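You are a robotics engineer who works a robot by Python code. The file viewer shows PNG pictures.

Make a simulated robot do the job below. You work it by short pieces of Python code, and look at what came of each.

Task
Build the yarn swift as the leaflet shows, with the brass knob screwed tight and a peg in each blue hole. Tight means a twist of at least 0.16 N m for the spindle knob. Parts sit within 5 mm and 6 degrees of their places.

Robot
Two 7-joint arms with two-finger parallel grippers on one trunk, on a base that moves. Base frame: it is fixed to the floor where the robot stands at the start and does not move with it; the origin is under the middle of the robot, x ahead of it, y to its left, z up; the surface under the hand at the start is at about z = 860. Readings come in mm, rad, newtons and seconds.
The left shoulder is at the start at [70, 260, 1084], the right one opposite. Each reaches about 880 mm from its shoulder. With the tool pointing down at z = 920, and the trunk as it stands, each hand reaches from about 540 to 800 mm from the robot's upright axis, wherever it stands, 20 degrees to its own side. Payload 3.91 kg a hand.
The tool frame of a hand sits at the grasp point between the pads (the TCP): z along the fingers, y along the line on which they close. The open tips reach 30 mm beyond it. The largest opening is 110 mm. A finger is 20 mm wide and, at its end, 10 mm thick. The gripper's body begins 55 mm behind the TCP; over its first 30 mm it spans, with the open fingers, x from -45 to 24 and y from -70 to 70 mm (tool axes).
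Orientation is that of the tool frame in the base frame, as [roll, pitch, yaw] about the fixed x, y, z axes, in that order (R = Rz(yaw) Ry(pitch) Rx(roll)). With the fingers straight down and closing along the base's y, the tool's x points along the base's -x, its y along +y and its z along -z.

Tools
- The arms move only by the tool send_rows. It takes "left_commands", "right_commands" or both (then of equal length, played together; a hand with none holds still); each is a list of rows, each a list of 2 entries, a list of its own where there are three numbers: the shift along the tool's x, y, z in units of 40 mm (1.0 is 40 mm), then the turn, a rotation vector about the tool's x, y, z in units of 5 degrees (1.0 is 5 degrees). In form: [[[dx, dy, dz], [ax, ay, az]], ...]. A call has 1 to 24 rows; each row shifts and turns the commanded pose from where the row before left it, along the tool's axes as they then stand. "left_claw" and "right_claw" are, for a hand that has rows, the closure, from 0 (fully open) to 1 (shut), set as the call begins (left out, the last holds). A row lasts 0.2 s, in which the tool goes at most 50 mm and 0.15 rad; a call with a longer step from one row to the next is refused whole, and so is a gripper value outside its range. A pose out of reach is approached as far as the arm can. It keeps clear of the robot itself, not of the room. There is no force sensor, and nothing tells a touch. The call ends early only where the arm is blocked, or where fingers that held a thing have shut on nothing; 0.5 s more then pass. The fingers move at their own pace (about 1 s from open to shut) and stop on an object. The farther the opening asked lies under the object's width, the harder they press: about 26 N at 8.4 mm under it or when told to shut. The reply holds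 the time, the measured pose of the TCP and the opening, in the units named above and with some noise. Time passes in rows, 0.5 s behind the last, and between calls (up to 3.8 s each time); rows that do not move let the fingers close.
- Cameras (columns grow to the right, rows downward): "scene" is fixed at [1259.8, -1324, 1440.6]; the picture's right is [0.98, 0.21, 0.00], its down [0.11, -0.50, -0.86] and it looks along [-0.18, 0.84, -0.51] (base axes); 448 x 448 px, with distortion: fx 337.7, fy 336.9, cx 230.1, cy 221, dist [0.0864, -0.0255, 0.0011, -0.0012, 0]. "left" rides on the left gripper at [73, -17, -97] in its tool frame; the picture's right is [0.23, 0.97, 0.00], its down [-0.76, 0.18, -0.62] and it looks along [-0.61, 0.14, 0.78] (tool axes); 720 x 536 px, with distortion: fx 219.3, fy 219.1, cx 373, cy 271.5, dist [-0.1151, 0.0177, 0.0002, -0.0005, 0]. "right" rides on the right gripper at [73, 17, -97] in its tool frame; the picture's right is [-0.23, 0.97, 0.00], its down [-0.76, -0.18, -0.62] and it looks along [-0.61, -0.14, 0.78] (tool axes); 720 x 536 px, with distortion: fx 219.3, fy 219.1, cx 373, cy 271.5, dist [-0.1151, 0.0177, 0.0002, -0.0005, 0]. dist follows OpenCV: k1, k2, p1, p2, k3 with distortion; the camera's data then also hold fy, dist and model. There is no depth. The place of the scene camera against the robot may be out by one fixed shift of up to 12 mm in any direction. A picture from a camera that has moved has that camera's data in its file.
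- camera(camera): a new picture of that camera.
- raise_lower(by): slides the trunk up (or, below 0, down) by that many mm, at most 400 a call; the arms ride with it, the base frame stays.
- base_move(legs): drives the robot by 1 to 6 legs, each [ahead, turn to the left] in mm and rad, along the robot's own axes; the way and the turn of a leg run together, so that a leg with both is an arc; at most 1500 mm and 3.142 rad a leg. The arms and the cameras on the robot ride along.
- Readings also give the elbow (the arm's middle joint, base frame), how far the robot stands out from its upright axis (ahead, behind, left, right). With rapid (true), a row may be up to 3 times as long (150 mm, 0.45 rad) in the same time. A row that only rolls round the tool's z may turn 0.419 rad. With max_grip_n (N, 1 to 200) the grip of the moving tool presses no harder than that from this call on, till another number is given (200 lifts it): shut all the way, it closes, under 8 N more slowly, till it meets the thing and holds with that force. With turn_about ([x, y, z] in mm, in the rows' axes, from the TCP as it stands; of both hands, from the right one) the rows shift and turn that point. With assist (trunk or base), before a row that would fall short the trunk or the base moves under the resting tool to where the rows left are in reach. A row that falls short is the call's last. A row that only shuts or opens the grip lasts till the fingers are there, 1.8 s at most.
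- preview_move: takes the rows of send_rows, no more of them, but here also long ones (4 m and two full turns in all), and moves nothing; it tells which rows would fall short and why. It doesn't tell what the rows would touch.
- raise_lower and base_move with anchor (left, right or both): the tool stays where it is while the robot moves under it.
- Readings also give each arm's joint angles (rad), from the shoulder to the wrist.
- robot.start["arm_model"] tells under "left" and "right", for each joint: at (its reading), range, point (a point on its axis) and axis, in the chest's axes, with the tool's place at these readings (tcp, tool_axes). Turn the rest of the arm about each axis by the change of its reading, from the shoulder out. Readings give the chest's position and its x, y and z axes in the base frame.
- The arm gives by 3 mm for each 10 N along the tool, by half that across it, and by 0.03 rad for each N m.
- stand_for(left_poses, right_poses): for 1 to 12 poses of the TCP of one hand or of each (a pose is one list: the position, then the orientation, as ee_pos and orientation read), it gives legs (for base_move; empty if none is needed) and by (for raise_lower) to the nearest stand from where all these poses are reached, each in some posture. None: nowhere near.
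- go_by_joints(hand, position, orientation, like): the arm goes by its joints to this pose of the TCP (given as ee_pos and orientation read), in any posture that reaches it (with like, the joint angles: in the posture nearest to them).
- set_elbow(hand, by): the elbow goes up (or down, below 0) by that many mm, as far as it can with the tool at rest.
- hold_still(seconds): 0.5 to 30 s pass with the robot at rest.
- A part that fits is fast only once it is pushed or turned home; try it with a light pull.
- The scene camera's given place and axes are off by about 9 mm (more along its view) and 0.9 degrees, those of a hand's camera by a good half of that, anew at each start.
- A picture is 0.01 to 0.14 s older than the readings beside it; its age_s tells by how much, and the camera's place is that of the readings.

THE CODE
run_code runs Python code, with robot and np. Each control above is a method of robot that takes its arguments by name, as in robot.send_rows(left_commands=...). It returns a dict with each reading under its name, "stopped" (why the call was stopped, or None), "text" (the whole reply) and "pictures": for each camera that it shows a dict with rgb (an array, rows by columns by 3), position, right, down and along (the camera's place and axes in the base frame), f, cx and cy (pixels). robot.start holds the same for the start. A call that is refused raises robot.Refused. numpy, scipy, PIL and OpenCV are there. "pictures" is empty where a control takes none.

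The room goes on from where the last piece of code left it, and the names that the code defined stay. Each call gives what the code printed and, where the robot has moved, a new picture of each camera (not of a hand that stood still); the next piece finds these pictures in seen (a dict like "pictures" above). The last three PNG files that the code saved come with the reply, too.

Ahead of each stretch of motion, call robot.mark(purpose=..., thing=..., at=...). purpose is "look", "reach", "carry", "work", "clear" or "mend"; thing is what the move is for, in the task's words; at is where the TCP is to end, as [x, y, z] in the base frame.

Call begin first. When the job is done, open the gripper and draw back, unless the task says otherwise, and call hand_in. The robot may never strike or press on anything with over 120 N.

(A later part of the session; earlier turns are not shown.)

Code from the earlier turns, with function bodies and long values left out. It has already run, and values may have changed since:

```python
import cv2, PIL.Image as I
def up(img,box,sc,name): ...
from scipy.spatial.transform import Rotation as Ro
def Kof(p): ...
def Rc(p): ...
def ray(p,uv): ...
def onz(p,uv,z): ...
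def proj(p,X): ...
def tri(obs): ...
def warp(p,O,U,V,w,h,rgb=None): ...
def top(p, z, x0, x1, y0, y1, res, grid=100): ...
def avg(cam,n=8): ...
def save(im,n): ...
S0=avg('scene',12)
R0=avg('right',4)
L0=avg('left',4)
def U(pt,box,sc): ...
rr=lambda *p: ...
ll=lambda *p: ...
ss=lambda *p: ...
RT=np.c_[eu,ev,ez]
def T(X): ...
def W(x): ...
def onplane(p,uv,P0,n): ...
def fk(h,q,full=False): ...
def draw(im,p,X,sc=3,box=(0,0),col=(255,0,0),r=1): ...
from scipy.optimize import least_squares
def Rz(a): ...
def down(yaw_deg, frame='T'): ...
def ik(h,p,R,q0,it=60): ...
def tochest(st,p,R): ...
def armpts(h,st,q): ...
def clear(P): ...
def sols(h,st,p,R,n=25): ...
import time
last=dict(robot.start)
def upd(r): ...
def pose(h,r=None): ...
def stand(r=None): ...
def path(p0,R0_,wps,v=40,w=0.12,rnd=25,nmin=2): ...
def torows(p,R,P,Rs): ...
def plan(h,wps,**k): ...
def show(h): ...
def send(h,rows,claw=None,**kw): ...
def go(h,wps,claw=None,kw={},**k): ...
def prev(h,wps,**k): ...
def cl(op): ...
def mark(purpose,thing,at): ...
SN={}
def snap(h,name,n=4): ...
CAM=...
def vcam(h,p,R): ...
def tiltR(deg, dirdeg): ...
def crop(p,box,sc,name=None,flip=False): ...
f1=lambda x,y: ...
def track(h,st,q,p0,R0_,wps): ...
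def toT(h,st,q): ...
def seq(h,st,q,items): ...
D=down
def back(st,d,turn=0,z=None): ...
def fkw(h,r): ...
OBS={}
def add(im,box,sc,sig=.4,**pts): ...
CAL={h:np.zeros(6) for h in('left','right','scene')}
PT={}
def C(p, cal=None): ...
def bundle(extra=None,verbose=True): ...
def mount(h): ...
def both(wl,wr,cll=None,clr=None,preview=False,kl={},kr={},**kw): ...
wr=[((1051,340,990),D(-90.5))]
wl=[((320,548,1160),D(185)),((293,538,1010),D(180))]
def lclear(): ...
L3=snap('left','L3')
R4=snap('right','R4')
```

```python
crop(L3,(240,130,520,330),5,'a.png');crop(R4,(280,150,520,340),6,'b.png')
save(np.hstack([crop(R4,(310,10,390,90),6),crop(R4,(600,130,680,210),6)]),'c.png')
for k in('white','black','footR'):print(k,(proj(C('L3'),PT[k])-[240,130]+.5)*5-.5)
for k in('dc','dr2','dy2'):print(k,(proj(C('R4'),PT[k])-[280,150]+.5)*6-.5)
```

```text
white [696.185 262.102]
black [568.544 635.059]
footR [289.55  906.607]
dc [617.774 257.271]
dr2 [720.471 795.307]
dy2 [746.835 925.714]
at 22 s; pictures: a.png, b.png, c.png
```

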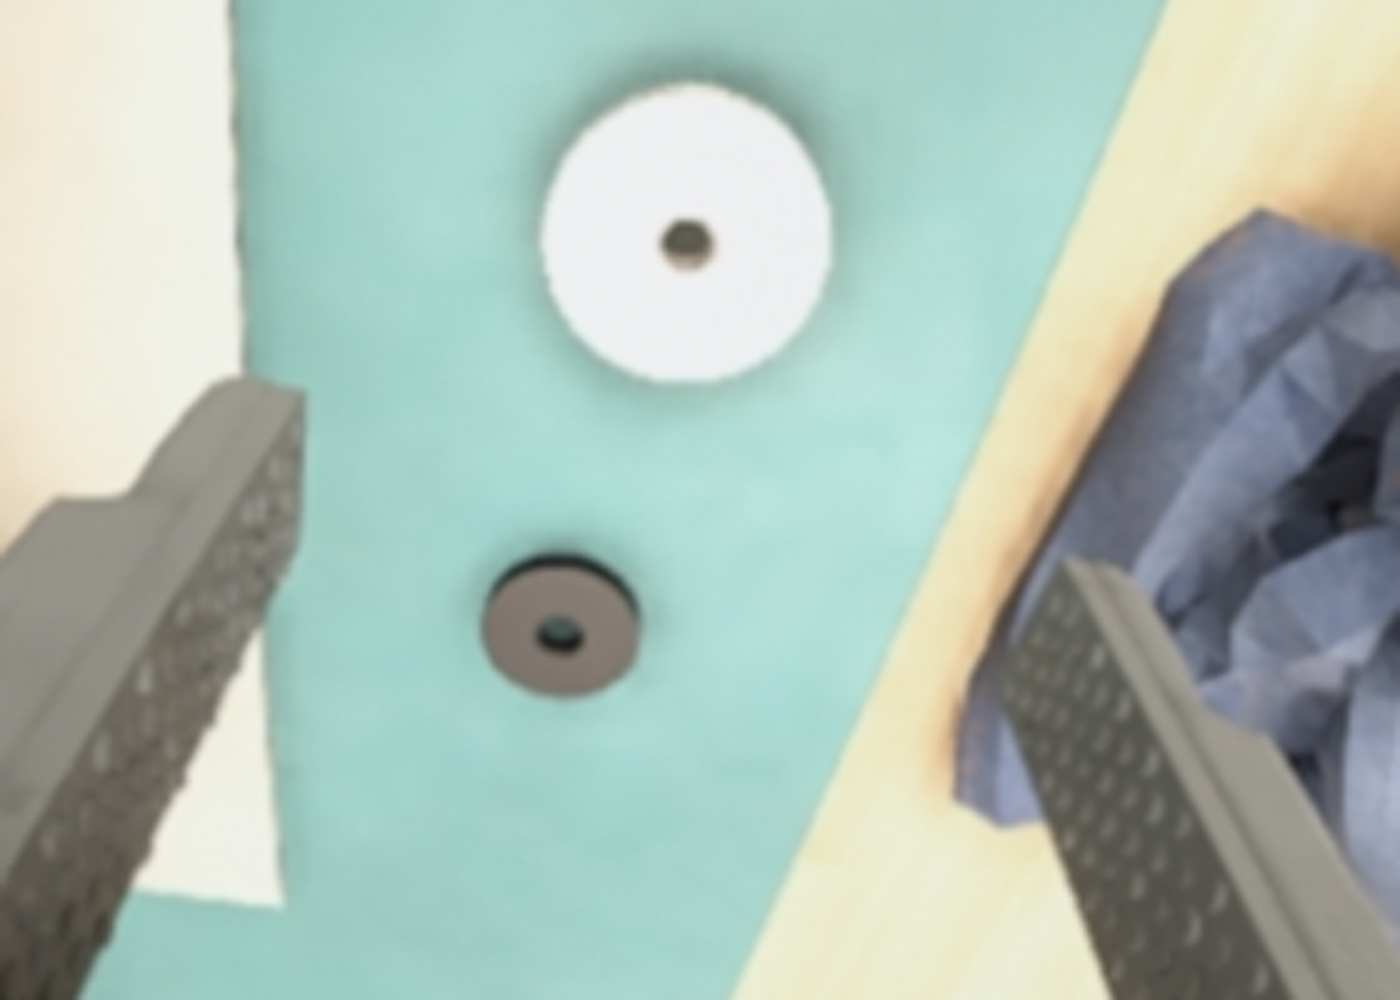

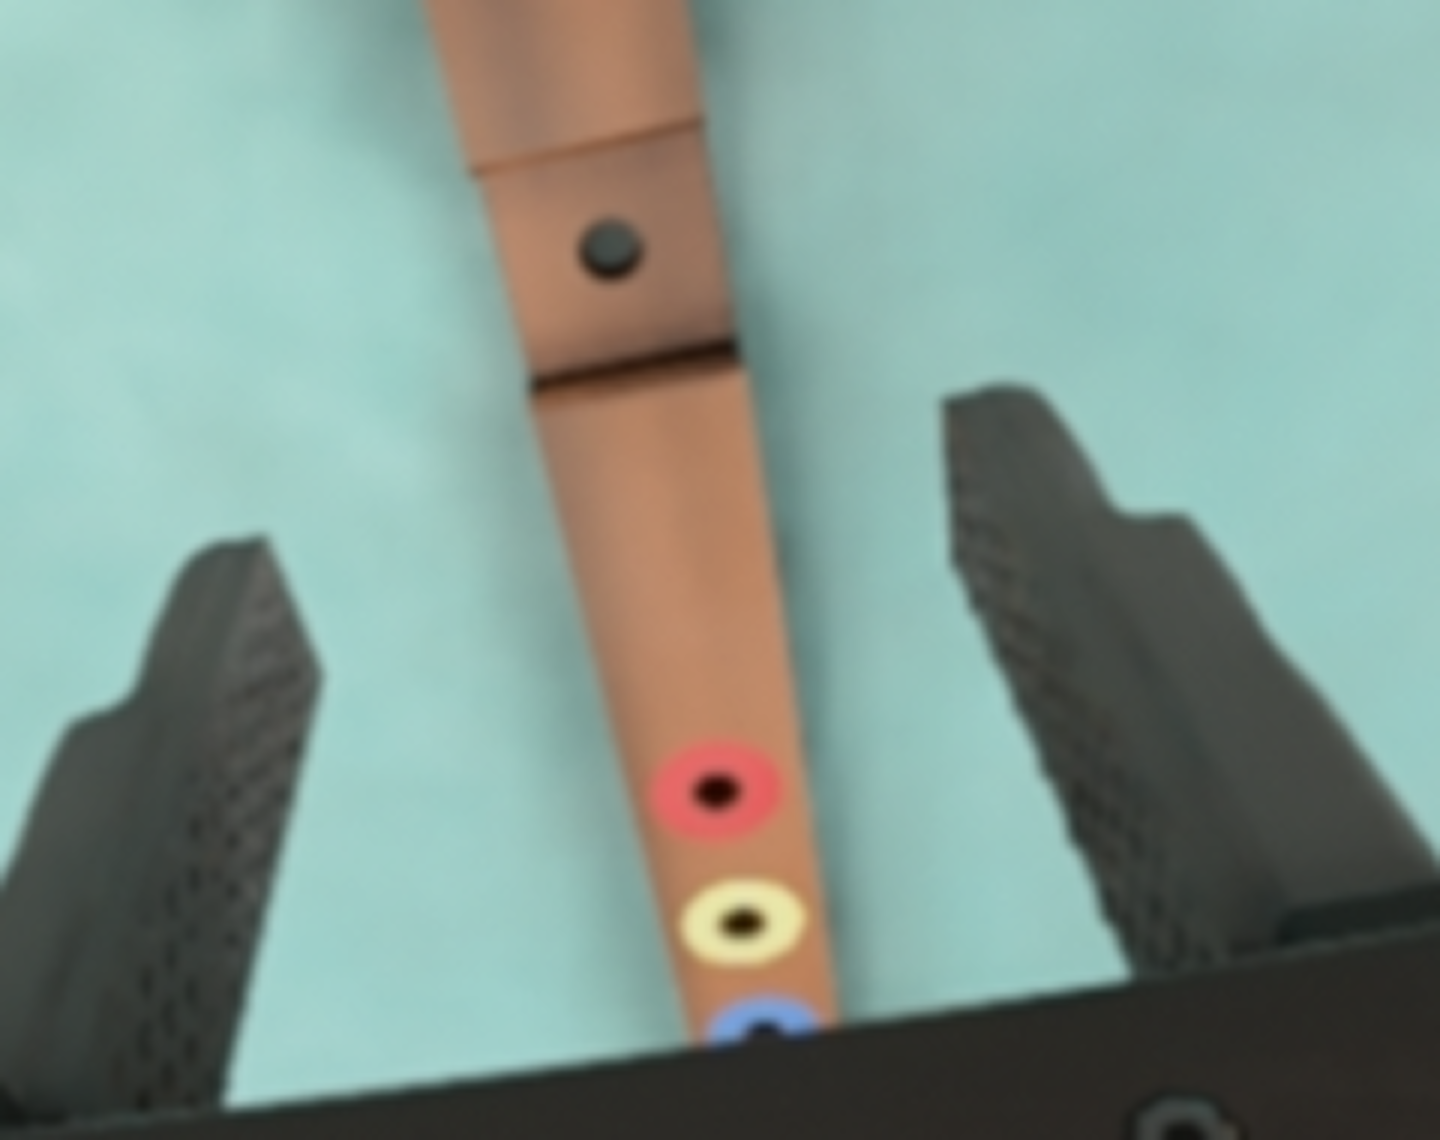

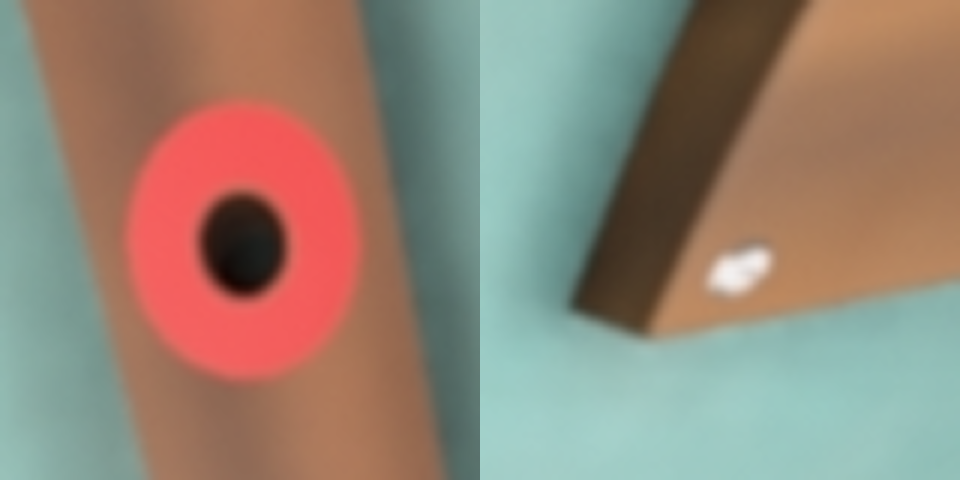

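```python
add('L3',(240,130),5,white=(688,244),black=(561,633),footR=(284,908))
add('R4',(280,150),6,dc=(611,250),dr2=(716,791),dy2=(743,922))
add('R4',(310,10),6,dr1=(243,244));add('R4',(600,130),6,sBR=(740-480,270))
def blob(p,uv,r=4,dark=True):
    g=cv2.GaussianBlur(p['rgb'].astype(float).mean(2),(0,0),.5);uv=np.array(uv,float)
    for _ in range(5):
        a=cv2.getRectSubPix(g.astype(np.float32),(2*r+1,2*r+1),tuple(uv));y,x=np.mgrid[-r:r+1,-r:r+1];m=x*x+y*y<=r*r
        a=-a if dark else a;w=np.clip(a-(a[m].max()+np.percentile(a[m],25))/2,0,None)*m;uv=uv+[(w*x).sum()/w.sum(),(w*y).sum()/w.sum()]
    return uv
# tool-fixed observations: (hand, kind, params, uv)
TO=[]
for h,op,box,sc,pp in[('left',85.2,(240,130),5,[(1,-1,306,392),(-1,-1,300,545),(1,1,1066,555),(-1,1,1000,685)]),
                       ('left',110,(0,0),3,[(1,-1,833,611),(-1,-1,836,703)]),
                       ('right',70.3,(280,150),6,[(1,-1,268,535),(-1,-1,324,675),(1,1,942,400),(-1,1,951,560)]),
                       ('right',110,(360,0),3,[(1,1,331,631),(-1,1,328,708)])]:
    for sx,sy,a,b in pp: TO.append((h,'tip',(sx,sy*op/2),U((a,b),box,sc)))
for h,p,uvs in[('left',L3,[(150,360),(272,382),(524,401),(588,401)]),('right',R4,[(222,368),(282,364),(477,340),(563,325)])]:
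    for j,uv in enumerate(uvs): TO.append((h,'scr',j,blob(p,uv,5 if h=='left' and j<2 else 3)))
def tcam(h,cal=None):
    c=CAL[h] if cal is None else cal;t,A=CAM[h];u_,_,v_=np.linalg.svd(A);A=u_@v_
    q=dict(R0 if h=='right' else L0);q['position']=t+c[:3]@A;q['right'],q['down'],q['along']=cv2.Rodrigues(np.radians(c[3:6]))[0]@A;return q
G=np.array([10,30,24,50,25,-63.]);NZ={}
def C(p,cal=None):
    nz=np.zeros(6)
    if isinstance(p,str):nz=NZ.get(p,nz);p=SN[p]
    c=CAL[p['hand']]+nz if cal is None else cal
    if 'A' not in p: u_,_,v_=np.linalg.svd(Rc(p)@RT);p['A']=u_@v_
    A=p['A'];q=dict(p);q['position']=T(p['position'])+c[:3]@A
    q['right'],q['down'],q['along']=cv2.Rodrigues(np.radians(c[3:]))[0]@A
    return q
def extra(P):
    e=[]
    for a in'ld':
        ks=[a+k for k in('g1','b1','y1','r1','r2','y2','b2','g2')];z=np.mean([P[k][2] for k in ks]);e+=[(P[k][2]-z)/.2 for k in ks]
    e.append((P['lr2'][2]-P['dr2'][2])/.3)
    e+=[(P[k][2]-P['sBR'][2])/.2 for k in('sBL','sFL','sFR')]
    return e
def bundle(verbose=True,nzs=(.5,.04)):
    names=sorted({k for _,k in OBS if sum(1 for _,k2 in OBS if k2==k)>1});hs=list(CAL)
    X0=np.array([PT[k] if k in PT else tri([(C(i),OBS[i,k2][0]) for i,k2 in OBS if k2==k])[0] for k in names])
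    by={}
    for (i,k),(uv,sg) in OBS.items():
        if k in names: by.setdefault(i,[]).append((names.index(k),*uv,sg))
    by={i:np.array(v) for i,v in by.items()};ims=list(by);n0=24+6*len(ims)
    def tres(x):
        g=x[18:24];out=[]
        for j,h in enumerate(hs[:2]):
            o=[t for t in TO if t[0]==h]
            X=[(a[0]*g[0],a[1],g[1]) if k=='tip' else (g[2],[-g[3],-g[4],g[4],g[3]][a],g[5]) for _,k,a,_ in o]
            out.append((proj(tcam(h,x[6*j:6*j+6]),np.array(X))-[t[3] for t in o]).ravel())
        return np.concatenate(out)
    def f(x):
        X=x[n0:].reshape(-1,3);res=[]
        for m,(i,a) in enumerate(by.items()):
            j=hs.index(SN[i]['hand']);res.append(np.nan_to_num((proj(C(i,x[6*j:6*j+6]+x[24+6*m:30+6*m]),X[a[:,0].astype(int)])-a[:,1:3])/a[:,3:]).ravel())
        res.append(x[:18]/np.array([6,6,10,.5,.5,.5]*2+[12,12,15,1,1,1]))
        res.append((x[18:24]-[10,30,24,50,25,-63])/[1,1,3,30,30,30])
        res.append((x[24:n0].reshape(-1,6)/np.repeat(nzs,3)).ravel())
        res.append(tres(x)/.6);res.append(np.array(extra(dict(zip(names,X)))))
        return np.concatenate(res)
    s=least_squares(f,np.r_[np.concatenate([CAL[h] for h in hs]),G,np.concatenate([NZ.get(i,np.zeros(6)) for i in ims]),X0.ravel()],loss='soft_l1',f_scale=2,x_scale='jac',max_nfev=25)
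    sd=np.sqrt(np.diag(np.linalg.pinv(s.jac.T@s.jac)));G[:]=s.x[18:24];print('cost',s.cost,'G',G.round(1),'tool rms',tres(s.x).std().round(2))
    for j,h in enumerate(hs): CAL[h]=s.x[6*j:6*j+6];print(h,CAL[h].round(2),sd[6*j:6*j+6].round(2))
    for m,i in enumerate(ims): NZ[i]=s.x[24+6*m:30+6*m]
    for j,k in enumerate(names):
        PT[k]=s.x[n0+3*j:n0+3+3*j]
        if verbose is True or (verbose and k in verbose):print(k,PT[k].round(1),sd[n0+3*j:n0+3+3*j].round(1))
    for i,a in by.items():
        e=proj(C(i),np.array([PT[names[int(j)]] for j in a[:,0]]))-a[:,1:3];n=np.linalg.norm(e,axis=1)
        print(i,'rms %.2f'%np.sqrt((n**2).mean()),NZ[i].round(2),[(names[int(a[j,0])],e[j].round(1).tolist()) for j in range(len(a)) if n[j]>2.5*a[j,3]])
t0=time.time();bundle(False,(.05,.005));bundle();print(time.time()-t0)
for k,p in SN.items():
    h=p['hand']
    if h=='scene':continue
    t,R=pose(h,p['read']);t2,R2_=fkw(h,p['read']);print(k,R.T@(T(p['position'])-t),R2_.T@(T(p['position'])-t2))
```

```text
cost 72.32497548018195 G [  9.3  28.3  22.9  44.9  24.6 -64. ] tool rms 0.34
left [-2.63 -1.83 21.4   0.34 -0.32  0.31] [0.16 0.44 0.58 0.03 0.02 0.03]
right [-5.1   1.08  6.5  -0.29  0.07  0.27] [0.12 0.4  0.55 0.05 0.02 0.02]
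scene [-5.63 11.35 15.21 -0.36  0.55 -0.2 ] [1.75 2.83 1.46 0.14 0.09 0.09]
R0 rms 0.42 [-0.01 -0.02  0.   -0.    0.    0.  ] []
L0 rms 0.42 [-0.02  0.   -0.01 -0.    0.    0.  ] []
R1 rms 0.77 [-0.02 -0.   -0.    0.    0.    0.  ] [('lc', [-1.9, 0.2])]
R2 rms 0.71 [ 0.01 -0.01  0.01  0.   -0.   -0.  ] []
L2 rms 0.47 [-0.01 -0.   -0.01 -0.    0.    0.  ] []
L1 rms 0.50 [ 0.02  0.01  0.01  0.   -0.   -0.  ] []
R3 rms 0.41 [ 0.   -0.   -0.01 -0.   -0.    0.  ] []
S0 rms 0.37 [-0.  0.  0. -0.  0. -0.] []
L3 rms 0.25 [ 0.01  0.    0.    0.   -0.   -0.  ] []
R4 rms 0.43 [ 0.01  0.02  0.    0.   -0.   -0.  ] []
cost 41.5061221331708 G [  9.3  28.6  22.7  45.   24.7 -63.6] tool rms 0.31
left [-2.65 -1.93 21.75  0.3  -0.29  0.31] [0.17 0.59 0.78 0.06 0.04 0.04]
right [-5.02  0.98  6.8  -0.29  0.1   0.33] [0.13 0.55 0.76 0.07 0.04 0.04]
scene [-5.    9.57 15.31 -0.25  0.58 -0.24] [2.02 3.01 1.73 0.15 0.11 0.1 ]
black [391.2 530.5 865. ] [0.7 0.5 1.3]
db1 [1048.3  149.1  879.2] [1.1 1.  1.1]
db2 [1052.7  528.8  879.2] [0.8 0.9 1.1]
dc [1050.   339.3  868.8] [0.6 0.6 1.2]
dg1 [1047.4  109.4  879.2] [1.1 1.  1.1]
dg2 [1053.2  568.5  879.2] [0.7 0.7 1.1]
dr1 [1048.7  229.4  879.2] [0.6 0.6 1.1]
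dr2 [1051.9  448.9  879.2] [0.6 0.7 1.1]
dy1 [1048.5  189.2  879.2] [1.  1.  1.1]
dy2 [1052.2  488.6  879.2] [0.6 0.8 1.1]
fBR [527.  269.5 869. ] [3.1 2.  4.6]
fTL [ 104.9  393.3 1123.9] [1.2 1.  1.7]
fTR [ 521.9  422.6 1122.8] [1.  0.5 1.6]
footL [101.3 433.7 862. ] [1.8 1.3 2.7]
footR [518.3 462.8 862. ] [1.2 0.7 1.4]
gh [931.5  83.4 882.8] [1.4 1.  1.4]
kBL [134.5 222.4 880.8] [0.8 0.7 1.3]
kBR [387.8 219.7 875.6] [5.6 2.5 4. ]
kFL [134.8 172.9 881.1] [0.7 0.7 1.3]
kFR [384.4 174.4 878.3] [1.1 0.7 2.1]
knob [137.8 562.9 880.6] [1.3 1.  1.8]
lb1 [ 47.8  88.2 879.3] [0.5 0.5 1.1]
lb2 [ 35.3 466.6 879.3] [0.5 0.5 1.1]
lc [ 41.4 277.8 879.3] [0.5 0.5 1.1]
lg1 [ 49.7  48.7 879.3] [0.5 0.5 1.1]
lg2 [ 34.  506.6 879.3] [0.5 0.5 1.1]
lr1 [ 45.4 167.8 879.3] [0.5 0.5 1.1]
lr2 [ 38.  387.2 879.3] [0.5 0.5 1. ]
ly1 [ 46.6 128.4 879.3] [0.5 0.5 1.1]
ly2 [ 36.9 426.9 879.3] [0.5 0.5 1.1]
sBL [608.8 367.4 877.1] [0.6 0.6 1.1]
sBR [786.  368.  877.1] [0.6 0.5 1.1]
sFL [609.7 189.7 877.1] [0.9 0.5 1.1]
sFR [788.  190.2 877.1] [0.9 0.5 1.1]
tip [697.7 279.6 957. ] [1.7 0.9 1.6]
white [291.4 538.  870.1] [0.6 0.5 1.4]
R0 rms 0.27 [ 0.06 -0.34  0.16 -0.01  0.    0.03] []
L0 rms 0.24 [-0.36 -0.06 -0.34 -0.    0.02  0.  ] []
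R1 rms 0.32 [-0.66 -0.47  0.09  0.    0.05  0.01] []
R2 rms 0.48 [ 0.24 -0.29  0.35 -0.   -0.01 -0.07] []
L2 rms 0.33 [-0.26  0.14 -0.32 -0.02  0.02  0.02] []
L1 rms 0.41 [ 0.7   0.28 -0.04  0.01 -0.03  0.01] []
R3 rms 0.37 [ 0.23 -0.1  -0.34 -0.02 -0.04  0.  ] []
S0 rms 0.37 [-0.01  0.02  0.02 -0.    0.   -0.  ] []
L3 rms 0.16 [ 0.1   0.21  0.04  0.01  0.   -0.  ] []
R4 rms 0.17 [ 0.16  0.33 -0.14  0.01 -0.01  0.01] []
3.011951446533203
R0 [ 71.928  16.643 -98.062] [ 70.824  16.406 -97.717]
L0 [ 71.789 -18.098 -93.989] [ 70.731 -17.957 -95.497]
R1 [ 72.831  17.185 -97.509] [ 72.823  16.637 -97.164]
R2 [ 72.638  17.051 -98.153] [ 72.663  17.773 -98.051]
L1 [ 71.29  -17.299 -95.19 ] [ 72.505 -18.04  -95.81 ]
R3 [ 73.256  16.339 -95.628] [ 73.466  16.473 -96.558]
L2 [ 72.765 -16.266 -96.61 ] [ 72.744 -15.831 -96.577]
L3 [ 72.736 -16.697 -95.368] [ 73.03  -16.365 -95.09 ]
R4 [ 73.08   18.108 -97.269] [ 73.035  18.764 -96.606]
at 22 s; pictures: none, as the robot has not moved
```

```python
def setmount():
    for h in('left','right'):
        t,A,sd=mount(h);CAM[h]=(-A.T@t,A)
setmount();bundle(['white','black','dc','dr2','tip','sBL','footR','knob'])
print('dia',np.linalg.norm(np.diff(onz(C('L3'),[U((542,238),(240,130),5),U((833,236),(240,130),5)],PT['white'][2]),axis=0)))
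w=PT['white'];tg=(w[0],w[1],w[2]-9+30)
mark('reach','white washer',tg)
r=go('left',[(tg,D(180))],v=28);print(tg,'clear',lclear())
L4=snap('left','L4');crop(L4,(240,130,520,370),4,'a.png')
```

```text
cost 38.571841746170996 G [  9.3  28.   22.4  45.4  24.9 -63.9] tool rms 0.29
left [-2.53 -1.39 19.55  0.37 -0.32  0.3 ] [0.17 0.64 0.84 0.06 0.04 0.04]
right [-5.08  0.79  6.37 -0.21  0.08  0.31] [0.13 0.6  0.82 0.07 0.04 0.04]
scene [-4.7   9.03 14.79 -0.26  0.6  -0.22] [2.03 3.03 1.74 0.15 0.11 0.1 ]
black [391.2 530.6 866.3] [0.7 0.5 1.4]
dc [1050.   339.4  869.5] [0.6 0.6 1.3]
dr2 [1051.9  448.9  880.1] [0.6 0.7 1.1]
footR [518.6 462.8 863.5] [1.2 0.7 1.5]
knob [137.5 563.  882.1] [1.3 1.  1.9]
sBL [608.7 367.5 877.8] [0.6 0.6 1.1]
tip [697.6 279.5 957.7] [1.7 0.9 1.6]
white [291.  538.2 871.1] [0.6 0.5 1.5]
R0 rms 0.24 [ 0.08 -0.31 -0.09 -0.01 -0.    0.02] []
L0 rms 0.21 [-0.21 -0.13 -0.12 -0.    0.01  0.  ] []
R1 rms 0.30 [-0.53 -0.18 -0.1   0.    0.05  0.02] []
R2 rms 0.48 [ 0.26 -0.16  0.08 -0.01  0.   -0.06] []
L2 rms 0.38 [-0.37 -0.06  0.22 -0.    0.04  0.02] []
L1 rms 0.39 [ 0.5   0.14  0.09  0.01 -0.05 -0.  ] []
R3 rms 0.37 [ 0.23 -0.04 -0.39 -0.01 -0.05  0.  ] []
S0 rms 0.37 [-0.01  0.01  0.01 -0.    0.   -0.  ] []
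L3 rms 0.16 [ 0.08  0.21  0.07  0.01  0.   -0.  ] []
R4 rms 0.20 [ 0.16  0.64 -0.17  0.02 -0.01  0.01] []
dia 56.573010294534924
left p [289.7 539.3 891.4] yaw 180.0 z [ 0.004 -0.001 -1.   ] open 85.2 q [1.332, 0.922, -2.18, 1.257, -0.761, 0.086, 0.792] elb [ 208.  390. 1322.] stand [ 606.8  -95.9   68.6 1398. ] t 23.5 stopped None
(np.float64(290.97600320677714), np.float64(538.1622602888773), np.float64(892.0883977498834)) clear 116.23690661237069
at 24 s; pictures: scene, left, a.png
```

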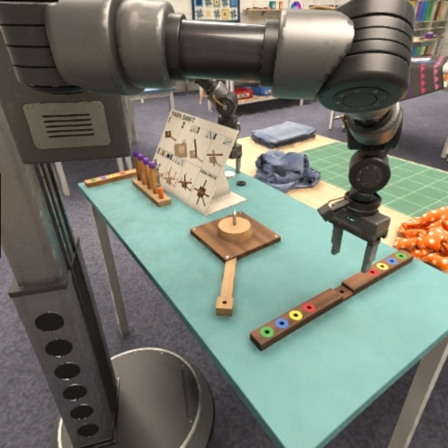

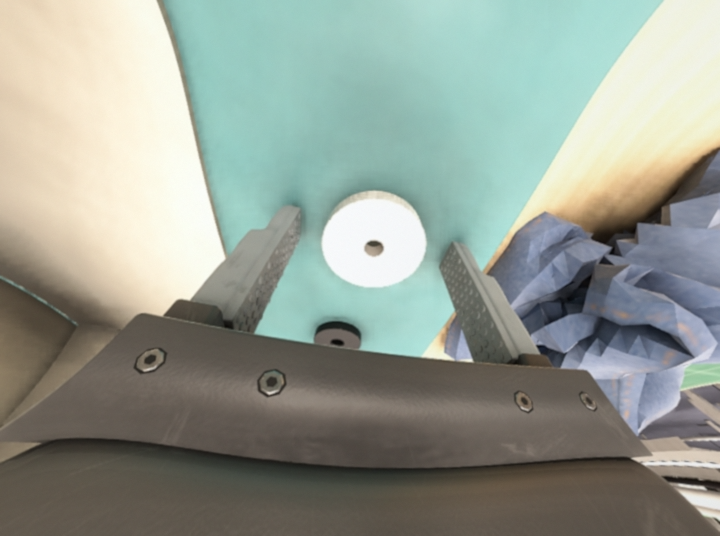

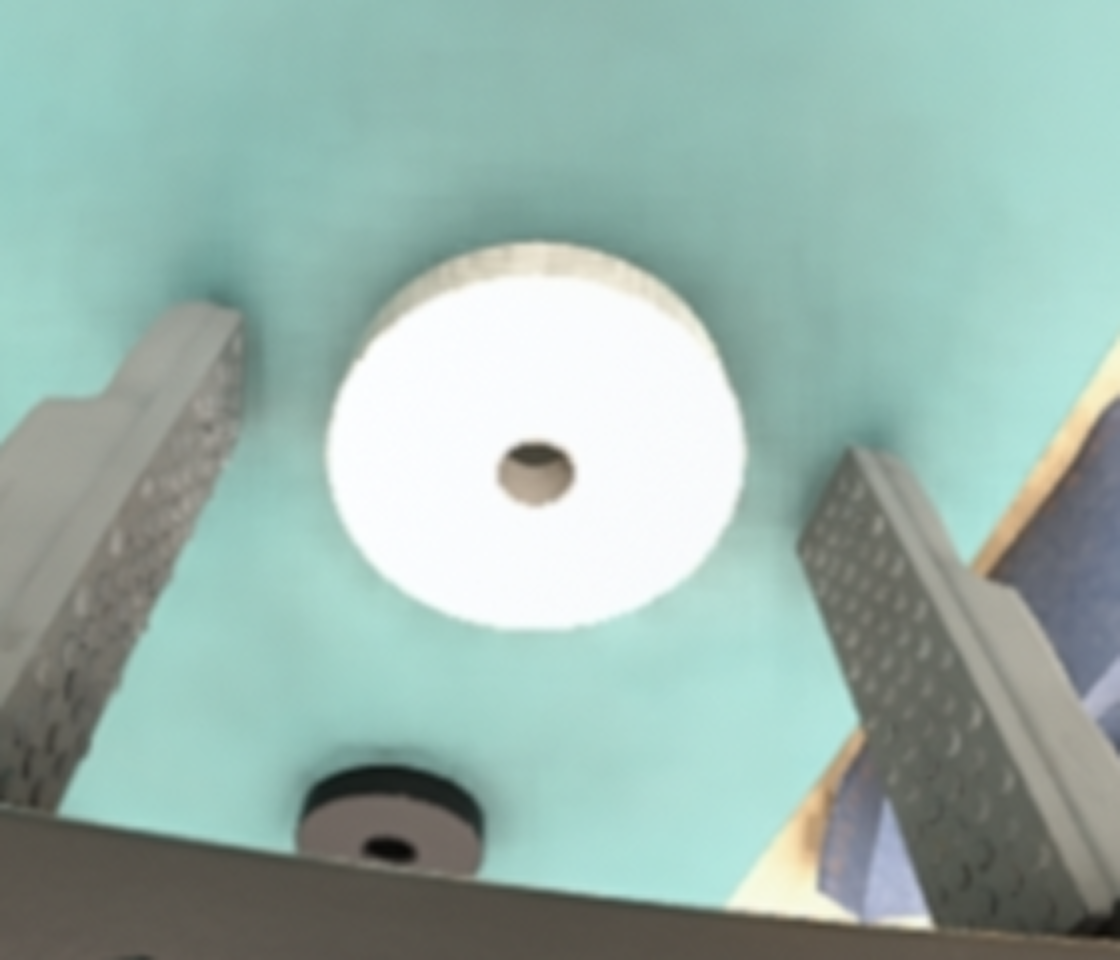

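```python
add('L4',(240,130),4,white=(537,472),black=(389,849))
bundle(['white','black','dc','dr2','tip','sBL','footR','knob'])
def best(name):
    # best tool pose for a snap: mean of reading, FK and camera pose
    p=SN[name];h=p['hand'];t,R=pose(h,p['read']);t2,R2_=fkw(h,p['read'])
    c=C(name);tc=tcam(h);R3_=Rc(c).T@Rc(tc);t3=c['position']-R3_@tc['position']
    return .35*t+.2*t2+.45*t3,Ro.from_matrix([R,R2_,R3_]).mean([.3,.1,.6]).as_matrix()
def circ(c,r,n=48):
    a=np.linspace(0,2*np.pi,n,endpoint=False);return np.array(c)+np.c_[r*np.cos(a),r*np.sin(a),0*a]
t,R=best('L4');w=PT['white'];print(t,'washer top in tool',R.T@(w-t))
box=(240,130,520,370);im=crop(L4,box,4)
for X in(circ(w,28),circ(w,5,16),circ(w-[0,0,10],28)):draw(im,C('L4'),X,4,box)
save(im,'a.png')
```

```text
cost 39.81726227108138 G [  9.3  28.   22.3  45.4  25.  -63.8] tool rms 0.29
left [-2.55 -1.47 19.65  0.39 -0.33  0.3 ] [0.17 0.64 0.83 0.06 0.04 0.04]
right [-5.07  0.72  6.45 -0.2   0.08  0.31] [0.13 0.59 0.82 0.07 0.04 0.04]
scene [-4.71  9.22 14.89 -0.27  0.59 -0.22] [2.03 3.02 1.74 0.15 0.11 0.1 ]
black [391.2 531.  866.7] [0.7 0.4 1.2]
dc [1050.   339.5  869.4] [0.6 0.6 1.3]
dr2 [1051.9  449.1  880. ] [0.6 0.7 1.1]
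footR [518.6 463.1 863.5] [1.2 0.7 1.4]
knob [137.6 563.2 882. ] [1.3 1.  1.9]
sBL [608.7 367.7 877.7] [0.6 0.6 1.1]
tip [697.6 279.7 957.7] [1.7 0.9 1.6]
white [291.  538.5 871.1] [0.5 0.4 1.3]
R0 rms 0.24 [ 0.16 -0.28 -0.08 -0.01 -0.    0.02] []
L0 rms 0.22 [-0.15 -0.07 -0.09 -0.    0.    0.  ] []
R1 rms 0.30 [-0.55 -0.2  -0.06  0.    0.05  0.02] []
R2 rms 0.48 [ 0.25 -0.18  0.08 -0.01  0.   -0.06] []
L2 rms 0.38 [-0.38 -0.02  0.2  -0.    0.04  0.02] []
L1 rms 0.39 [ 0.53  0.16  0.06  0.   -0.05  0.  ] []
R3 rms 0.39 [ 0.21 -0.04 -0.38 -0.01 -0.04  0.  ] []
S0 rms 0.36 [-0.01  0.01  0.01 -0.    0.   -0.  ] []
L3 rms 0.21 [ 0.31  0.32  0.06  0.01 -0.   -0.01] []
R4 rms 0.20 [ 0.18  0.71 -0.14  0.02 -0.01  0.  ] []
L4 rms 0.13 [-0.54 -0.17  0.04 -0.    0.01 -0.  ] []
[289.873 539.658 890.91 ] washer top in tool [-1.05  -1.131 19.822]
at 24 s; pictures: a.png
```

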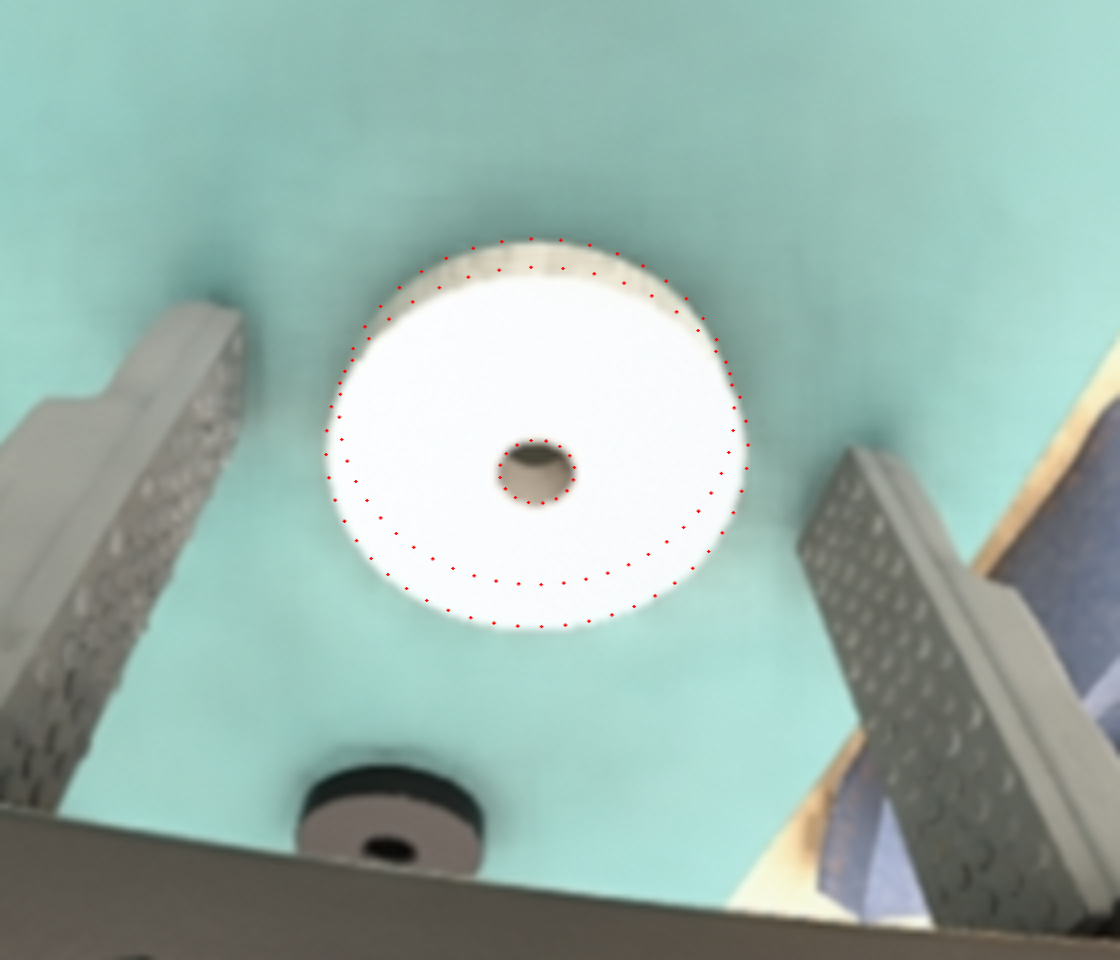

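```python
Z=[[[0,0,0],[0,0,0]]]
def grip(h,op,**kw): return send(h,Z,cl(op),**kw)
r=grip('left',0)
assert 50<last['left_opening']<58
wp=[((300,548,1020),None),((660,552,1040),D(185)),((718,300,1035),D(205))]
seq('left',stand(),np.array(last['left_joint angles']),[('c',wp)])
pv=prev('left',wp,v=45)
assert 'every row' in pv['text']
mark('carry','white washer',(698,279,940))
r=go('left',wp,v=45)
L5=snap('left','L5');crop(L5,(200,20,560,330),4,'a.png')
```

```text
left p [289.7 539.2 891.7] yaw 180.0 z [ 0.002  0.002 -1.   ] open 53.1 q [1.332, 0.922, -2.176, 1.26, -0.764, 0.08, 0.792] elb [ 208.  390. 1322.] stand [ 606.6  -95.9   68.6 1398.1] t 24.8 stopped None
   c 125 [ 1.47  0.09 -1.81  1.88 -1.36 -0.17  2.59]
18 every row is in reach
time_s: 26.0
left_ee_pos: [982.3, -16.9, 1017.1]
left_orientation: [3.137, -0.006, 2.403]
left_opening: 0.0
left_joint angles: [1.637, 0.99, -2.15, 1.517, -1.051, 0.058, 0.911]
left_elbow: [776.3, -46.0, 1397.8]
right_ee_pos: [1377.3, -662.7, 988.8]
right_orientation: [-3.138, 0.005, -2.321]
right_opening: 70.3
right_joint angles: [1.588, 0.419, -2.204, 1.424, -0.949, 0.098, 2.238]
right_elbow: [1306.6, -846.9, 1388.8]
left joints allow a turn about the tool's z of: [4.014, -2.094]
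trunk travel left (down, up): [-910.0, 30.0]
robot x, y, heading: [753.7, -682.9, 0.452]
stands out: [621.0, 284.0, 638.0, 476.0]
chest position: [754.6, -682.5, 1400.2]
chest axes: [[0.8988, 0.4384, -0.0007], [-0.4384, 0.8988, 0.0008], [0.001, -0.0004, 1.0]]
stopped in row 4 (left hand): the held thing left the tool; the commanded pose is now the measured one
left p [ 325.3  547.9 1017.1] yaw -179.72 z [-0.006  0.005 -1.   ] open 0.0 q [1.637, 0.99, -2.15, 1.517, -1.051, 0.058, 0.911] elb [ 193.  387. 1398.] stand [ 608.2  -96.2   68.6 1400.2] t 26.0 stopped stopped in row 4 (left hand): the held thing left the tool; the commanded pose is now the measured one
at 26 s; pictures: scene, left, a.png
```

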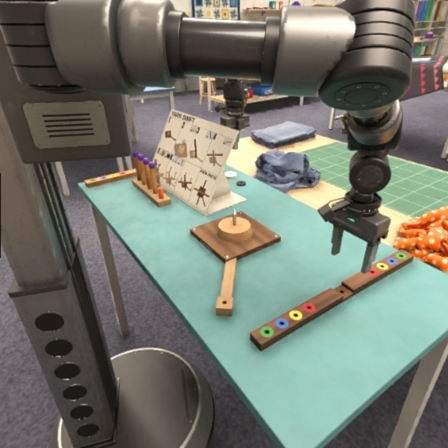

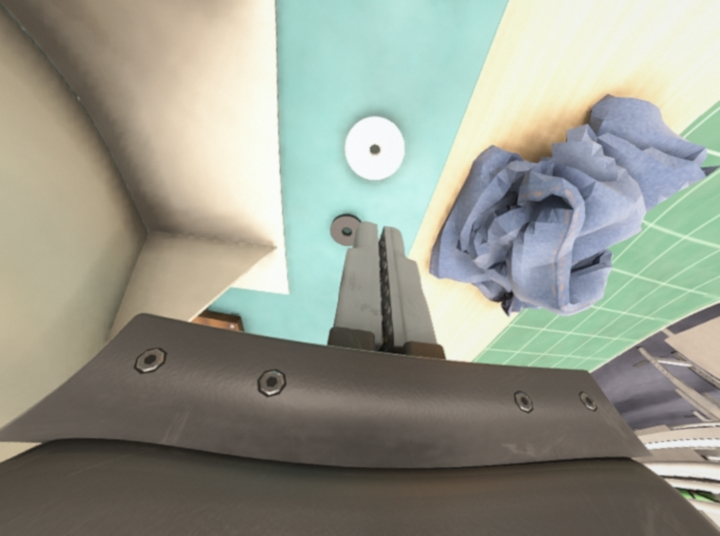

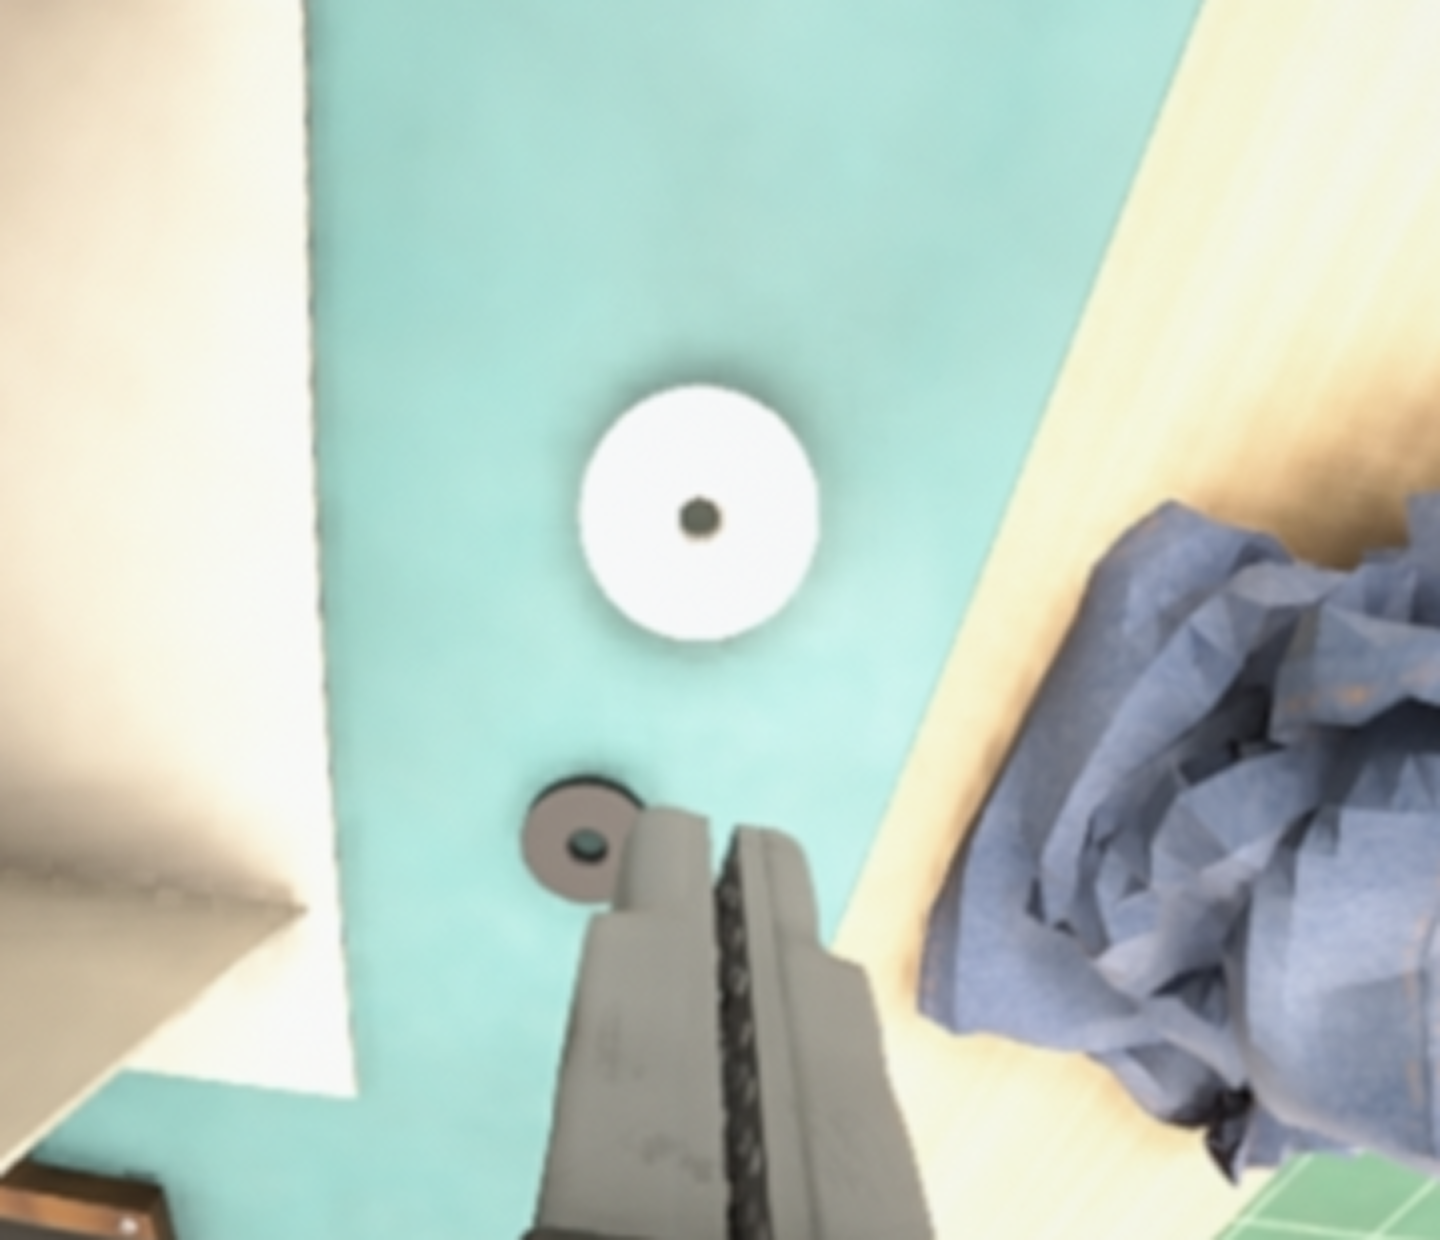

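```python
TO0=list(TO)
TO0+= [('left','tip',(1,-1e-6),U((709,818),(200,20),4)),('left','tip',(1,1e-6),U((738,825),(200,20),4))]
add('L5',(200,20),4,black=(587,845),footR=(357,1098),sBL=(128,1224))
for gap in(1.5,2.0):
    TO[:]=[(h,k,(a[0],a[1]+np.sign(a[1])*gap) if k=='tip' else a,uv) for h,k,a,uv in TO0]
    setmount();bundle(['white','black','dc','dr2','tip','sBL','footR'])
    t,R=best('L4');w=PT['white'];print(t,'washer top in tool',R.T@(w-t))
print('now',onz(C('L5'),U((700,518),(200,20),4),w[2]),w)
crop(L4,(250,180,380,290),9,'a.png')
S1=avg('scene',6);crop(S1,(310,170,410,290),9,'b.png')
```

```text
cost 46.531094807778715 G [  9.6  29.8  23.3  46.7  25.6 -64.8] tool rms 0.41
left [-2.82 -2.41 17.16  0.47 -0.32  0.28] [0.16 0.51 0.68 0.05 0.04 0.04]
right [-5.24 -0.05  3.67 -0.06  0.09  0.28] [0.14 0.47 0.67 0.07 0.04 0.04]
scene [-7.01  7.75 12.7  -0.23  0.56 -0.24] [2.03 2.93 1.69 0.15 0.11 0.1 ]
black [390.5 530.1 867.4] [0.6 0.4 1. ]
dc [1049.8  337.8  870.3] [0.6 0.6 1.1]
dr2 [1051.8  447.5  881.1] [0.6 0.7 0.9]
footR [518.3 462.1 864.3] [1.1 0.6 1.3]
sBL [608.1 366.  878.6] [0.6 0.5 0.9]
tip [697.  277.7 958.6] [1.7 0.9 1.5]
white [289.7 537.7 871.5] [0.5 0.4 1.2]
R0 rms 0.20 [-0.22 -0.51  0.44 -0.01  0.03  0.03] []
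L0 rms 0.21 [ 0.06  0.08  0.05  0.01 -0.01  0.  ] []
R1 rms 0.29 [-0.18  0.15  0.24  0.02  0.02  0.01] []
R2 rms 0.50 [ 0.48 -0.03 -0.04 -0.01 -0.01 -0.06] []
L2 rms 0.40 [-0.24  0.04  0.07 -0.    0.03  0.01] []
L1 rms 0.40 [ 0.58  0.09  0.05 -0.01 -0.05 -0.01] []
R3 rms 0.47 [ 0.3  -0.   -0.41 -0.01 -0.07 -0.  ] []
S0 rms 0.39 [-0.01  0.01  0.01 -0.    0.   -0.  ] []
L3 rms 0.21 [ 0.12  0.52  0.09  0.01 -0.   -0.  ] []
R4 rms 0.16 [ 0.14  0.39  0.19  0.02 -0.    0.01] []
L4 rms 0.17 [-0.76 -0.16  0.07 -0.    0.01 -0.  ] []
L5 rms 0.26 [-0.15  0.19 -0.17  0.01  0.01  0.01] []
[289.852 539.428 890.876] washer top in tool [ 0.191 -1.705 19.405]
cost 49.24732156417009 G [  9.7  30.3  23.6  47.1  25.8 -65.3] tool rms 0.4
left [-2.81 -2.59 16.3   0.5  -0.32  0.27] [0.16 0.51 0.68 0.05 0.04 0.04]
right [-5.3  -0.25  2.69 -0.01  0.09  0.27] [0.14 0.48 0.68 0.07 0.04 0.04]
scene [-7.78  7.13 11.9  -0.21  0.55 -0.25] [2.03 2.93 1.69 0.15 0.11 0.1 ]
black [390.1 529.8 867.8] [0.6 0.4 1. ]
dc [1049.7  337.3  870.8] [0.6 0.6 1.1]
dr2 [1051.7  447.   881.6] [0.6 0.7 0.9]
footR [518.2 461.8 864.6] [1.1 0.6 1.3]
sBL [608.  365.6 879.1] [0.6 0.5 0.9]
tip [696.9 277.1 959. ] [1.7 0.9 1.5]
white [289.3 537.5 871.7] [0.5 0.4 1.2]
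R0 rms 0.20 [-0.33 -0.59  0.62 -0.01  0.04  0.03] []
L0 rms 0.21 [ 0.1   0.14  0.09  0.01 -0.01  0.  ] []
R1 rms 0.29 [-0.07  0.29  0.35  0.02  0.02  0.01] []
R2 rms 0.51 [ 0.55  0.03 -0.08 -0.01 -0.01 -0.06] []
L2 rms 0.41 [-0.23  0.07  0.03 -0.    0.03  0.01] []
L1 rms 0.41 [ 0.57  0.08  0.05 -0.01 -0.05 -0.01] []
R3 rms 0.48 [ 0.32  0.01 -0.41 -0.01 -0.07 -0.  ] []
S0 rms 0.40 [-0.01  0.01  0.01 -0.    0.   -0.  ] []
L3 rms 0.21 [ 0.05  0.54  0.09  0.01  0.   -0.  ] []
R4 rms 0.16 [0.13 0.31 0.29 0.01 0.   0.01] []
L4 rms 0.19 [-0.84 -0.2   0.09 -0.01  0.01 -0.  ] []
L5 rms 0.26 [-0.21  0.23 -0.18  0.01  0.01  0.01] []
[289.851 539.389 890.857] washer top in tool [ 0.625 -1.855 19.142]
now [295.438 540.555 871.713] [289.295 537.532 871.713]
at 26 s; pictures: a.png, b.png
```

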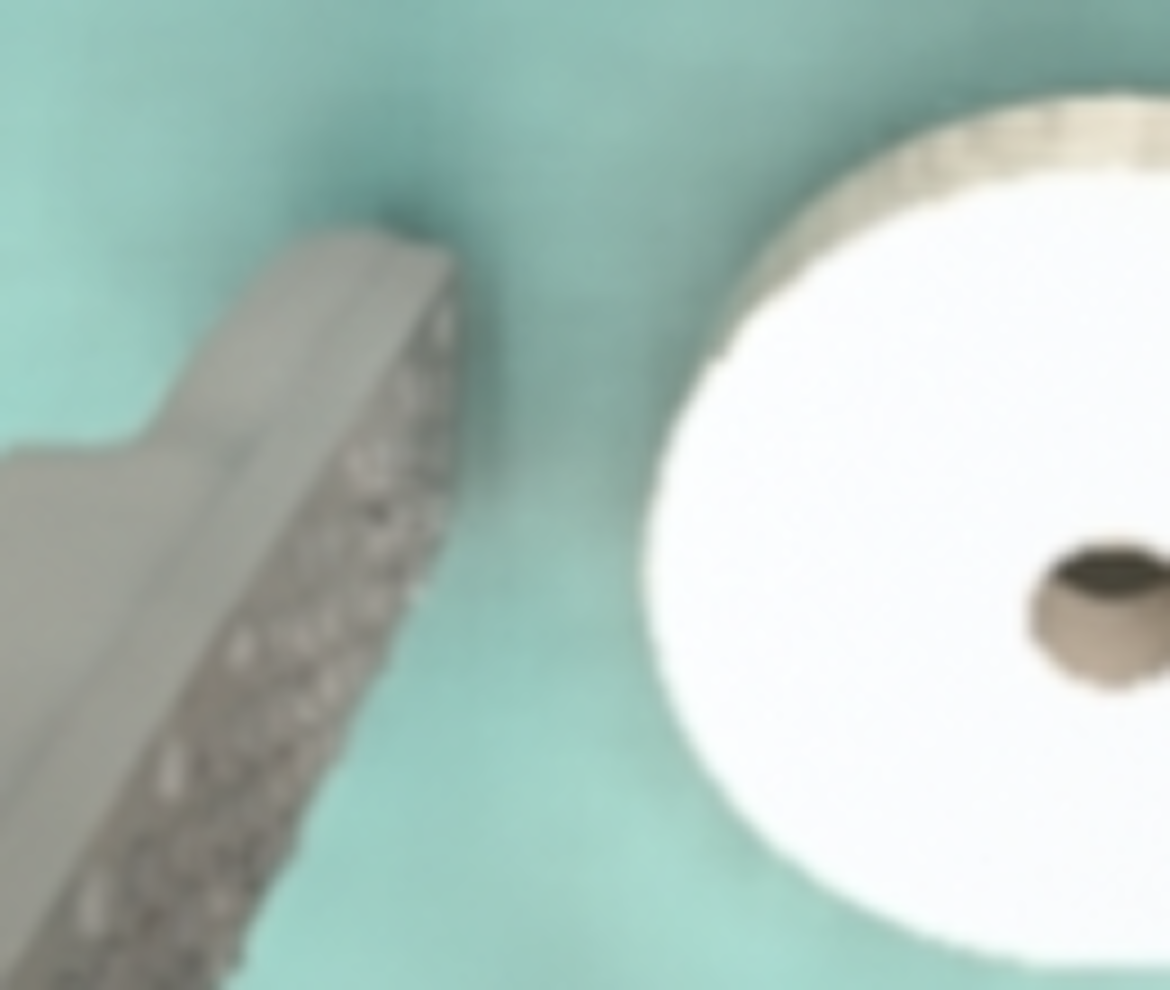

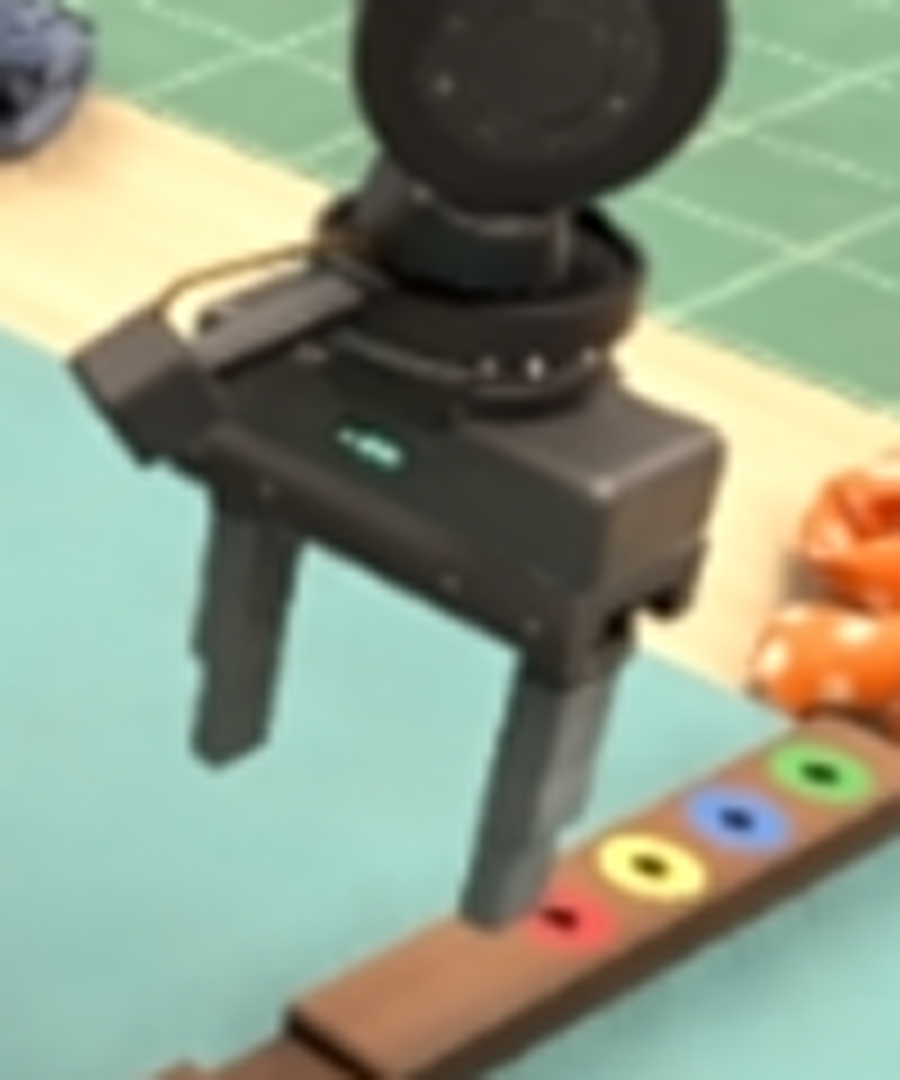

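```python
gap=1.5
TO[:]=[(h,k,(a[0],a[1]+np.sign(a[1])*gap) if k=='tip' else a,uv) for h,k,a,uv in TO0]
import io,contextlib
def qb(v=False):
    s=io.StringIO()
    with contextlib.redirect_stdout(s): setmount();bundle(v)
    print('\n'.join(l for l in s.getvalue().split('\n') if ' rms ' not in l or 'cost' in l or "('" in l))
qb()
w=onz(C('L5'),U((700,518),(200,20),4),PT['white'][2]);tg=(w[0],w[1],891)
mark('mend','white washer',tg)
r=go('left',[((w[0]+2,w[1],950),D(180)),(tg,None)],cl(76),v=20);print(tg,lclear())
L6=snap('left','L6')
r=grip('left',0,max_grip_n=9);print(r['text'])
L7=snap('left','L7');box=(280,160,480,330)
save(np.hstack([crop(L6,box,4),crop(L7,box,4)]),'a.png')
```

```text
cost 46.531094806829955 G [  9.6  29.8  23.3  46.7  25.6 -64.8] tool rms 0.41
left [-2.82 -2.41 17.16  0.47 -0.32  0.28] [0.16 0.51 0.68 0.05 0.04 0.04]
right [-5.24 -0.05  3.67 -0.06  0.09  0.28] [0.14 0.47 0.67 0.07 0.04 0.04]
scene [-7.01  7.75 12.7  -0.23  0.56 -0.24] [2.03 2.93 1.69 0.15 0.11 0.1 ]

left p [293.1 540.4 892.3] yaw -179.89 z [-0.     0.004 -1.   ] open 76.3 q [1.337, 0.909, -2.189, 1.258, -0.759, 0.082, 0.808] elb [ 214.  392. 1325.] stand [ 607.1  -95.4   68.6 1400.3] t 28.1 stopped None
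(np.float64(295.91191293559564), np.float64(540.721471388443), 891) 118.66192302986215
left p [292.9 540.5 892.4] yaw -179.89 z [-0.     0.002 -1.   ] open 53.6 q [1.337, 0.909, -2.187, 1.257, -0.761, 0.084, 0.806] elb [ 214.  392. 1325.] stand [ 607.2  -95.5   68.6 1400.3] t 30.3 stopped None
time_s: 30.3
left_ee_pos: [953.4, -0.4, 892.4]
left_orientation: [3.14, 0.0, 2.4]
left_opening: 53.6
left_joint angles: [1.337, 0.909, -2.187, 1.257, -0.761, 0.084, 0.806]
left_elbow: [794.7, -56.1, 1324.6]
right_ee_pos: [1375.4, -663.3, 990.2]
right_orientation: [-3.136, 0.005, -2.321]
right_opening: 70.3
right_joint angles: [1.588, 0.421, -2.204, 1.424, -0.949, 0.098, 2.238]
right_elbow: [1306.6, -846.9, 1388.8]
left joints allow a turn about the tool's z of: [3.84, -2.443]
trunk travel left (down, up): [-910.0, 30.0]
robot x, y, heading: [753.7, -682.9, 0.452]
stands out: [621.0, 284.0, 621.0, 475.0]
chest position: [754.3, -681.3, 1400.3]
chest axes: [[0.8988, 0.4384, -0.0002], [-0.4384, 0.8988, -0.0001], [0.0001, 0.0001, 1.0]]
at 30 s; pictures: scene, left, a.png
```

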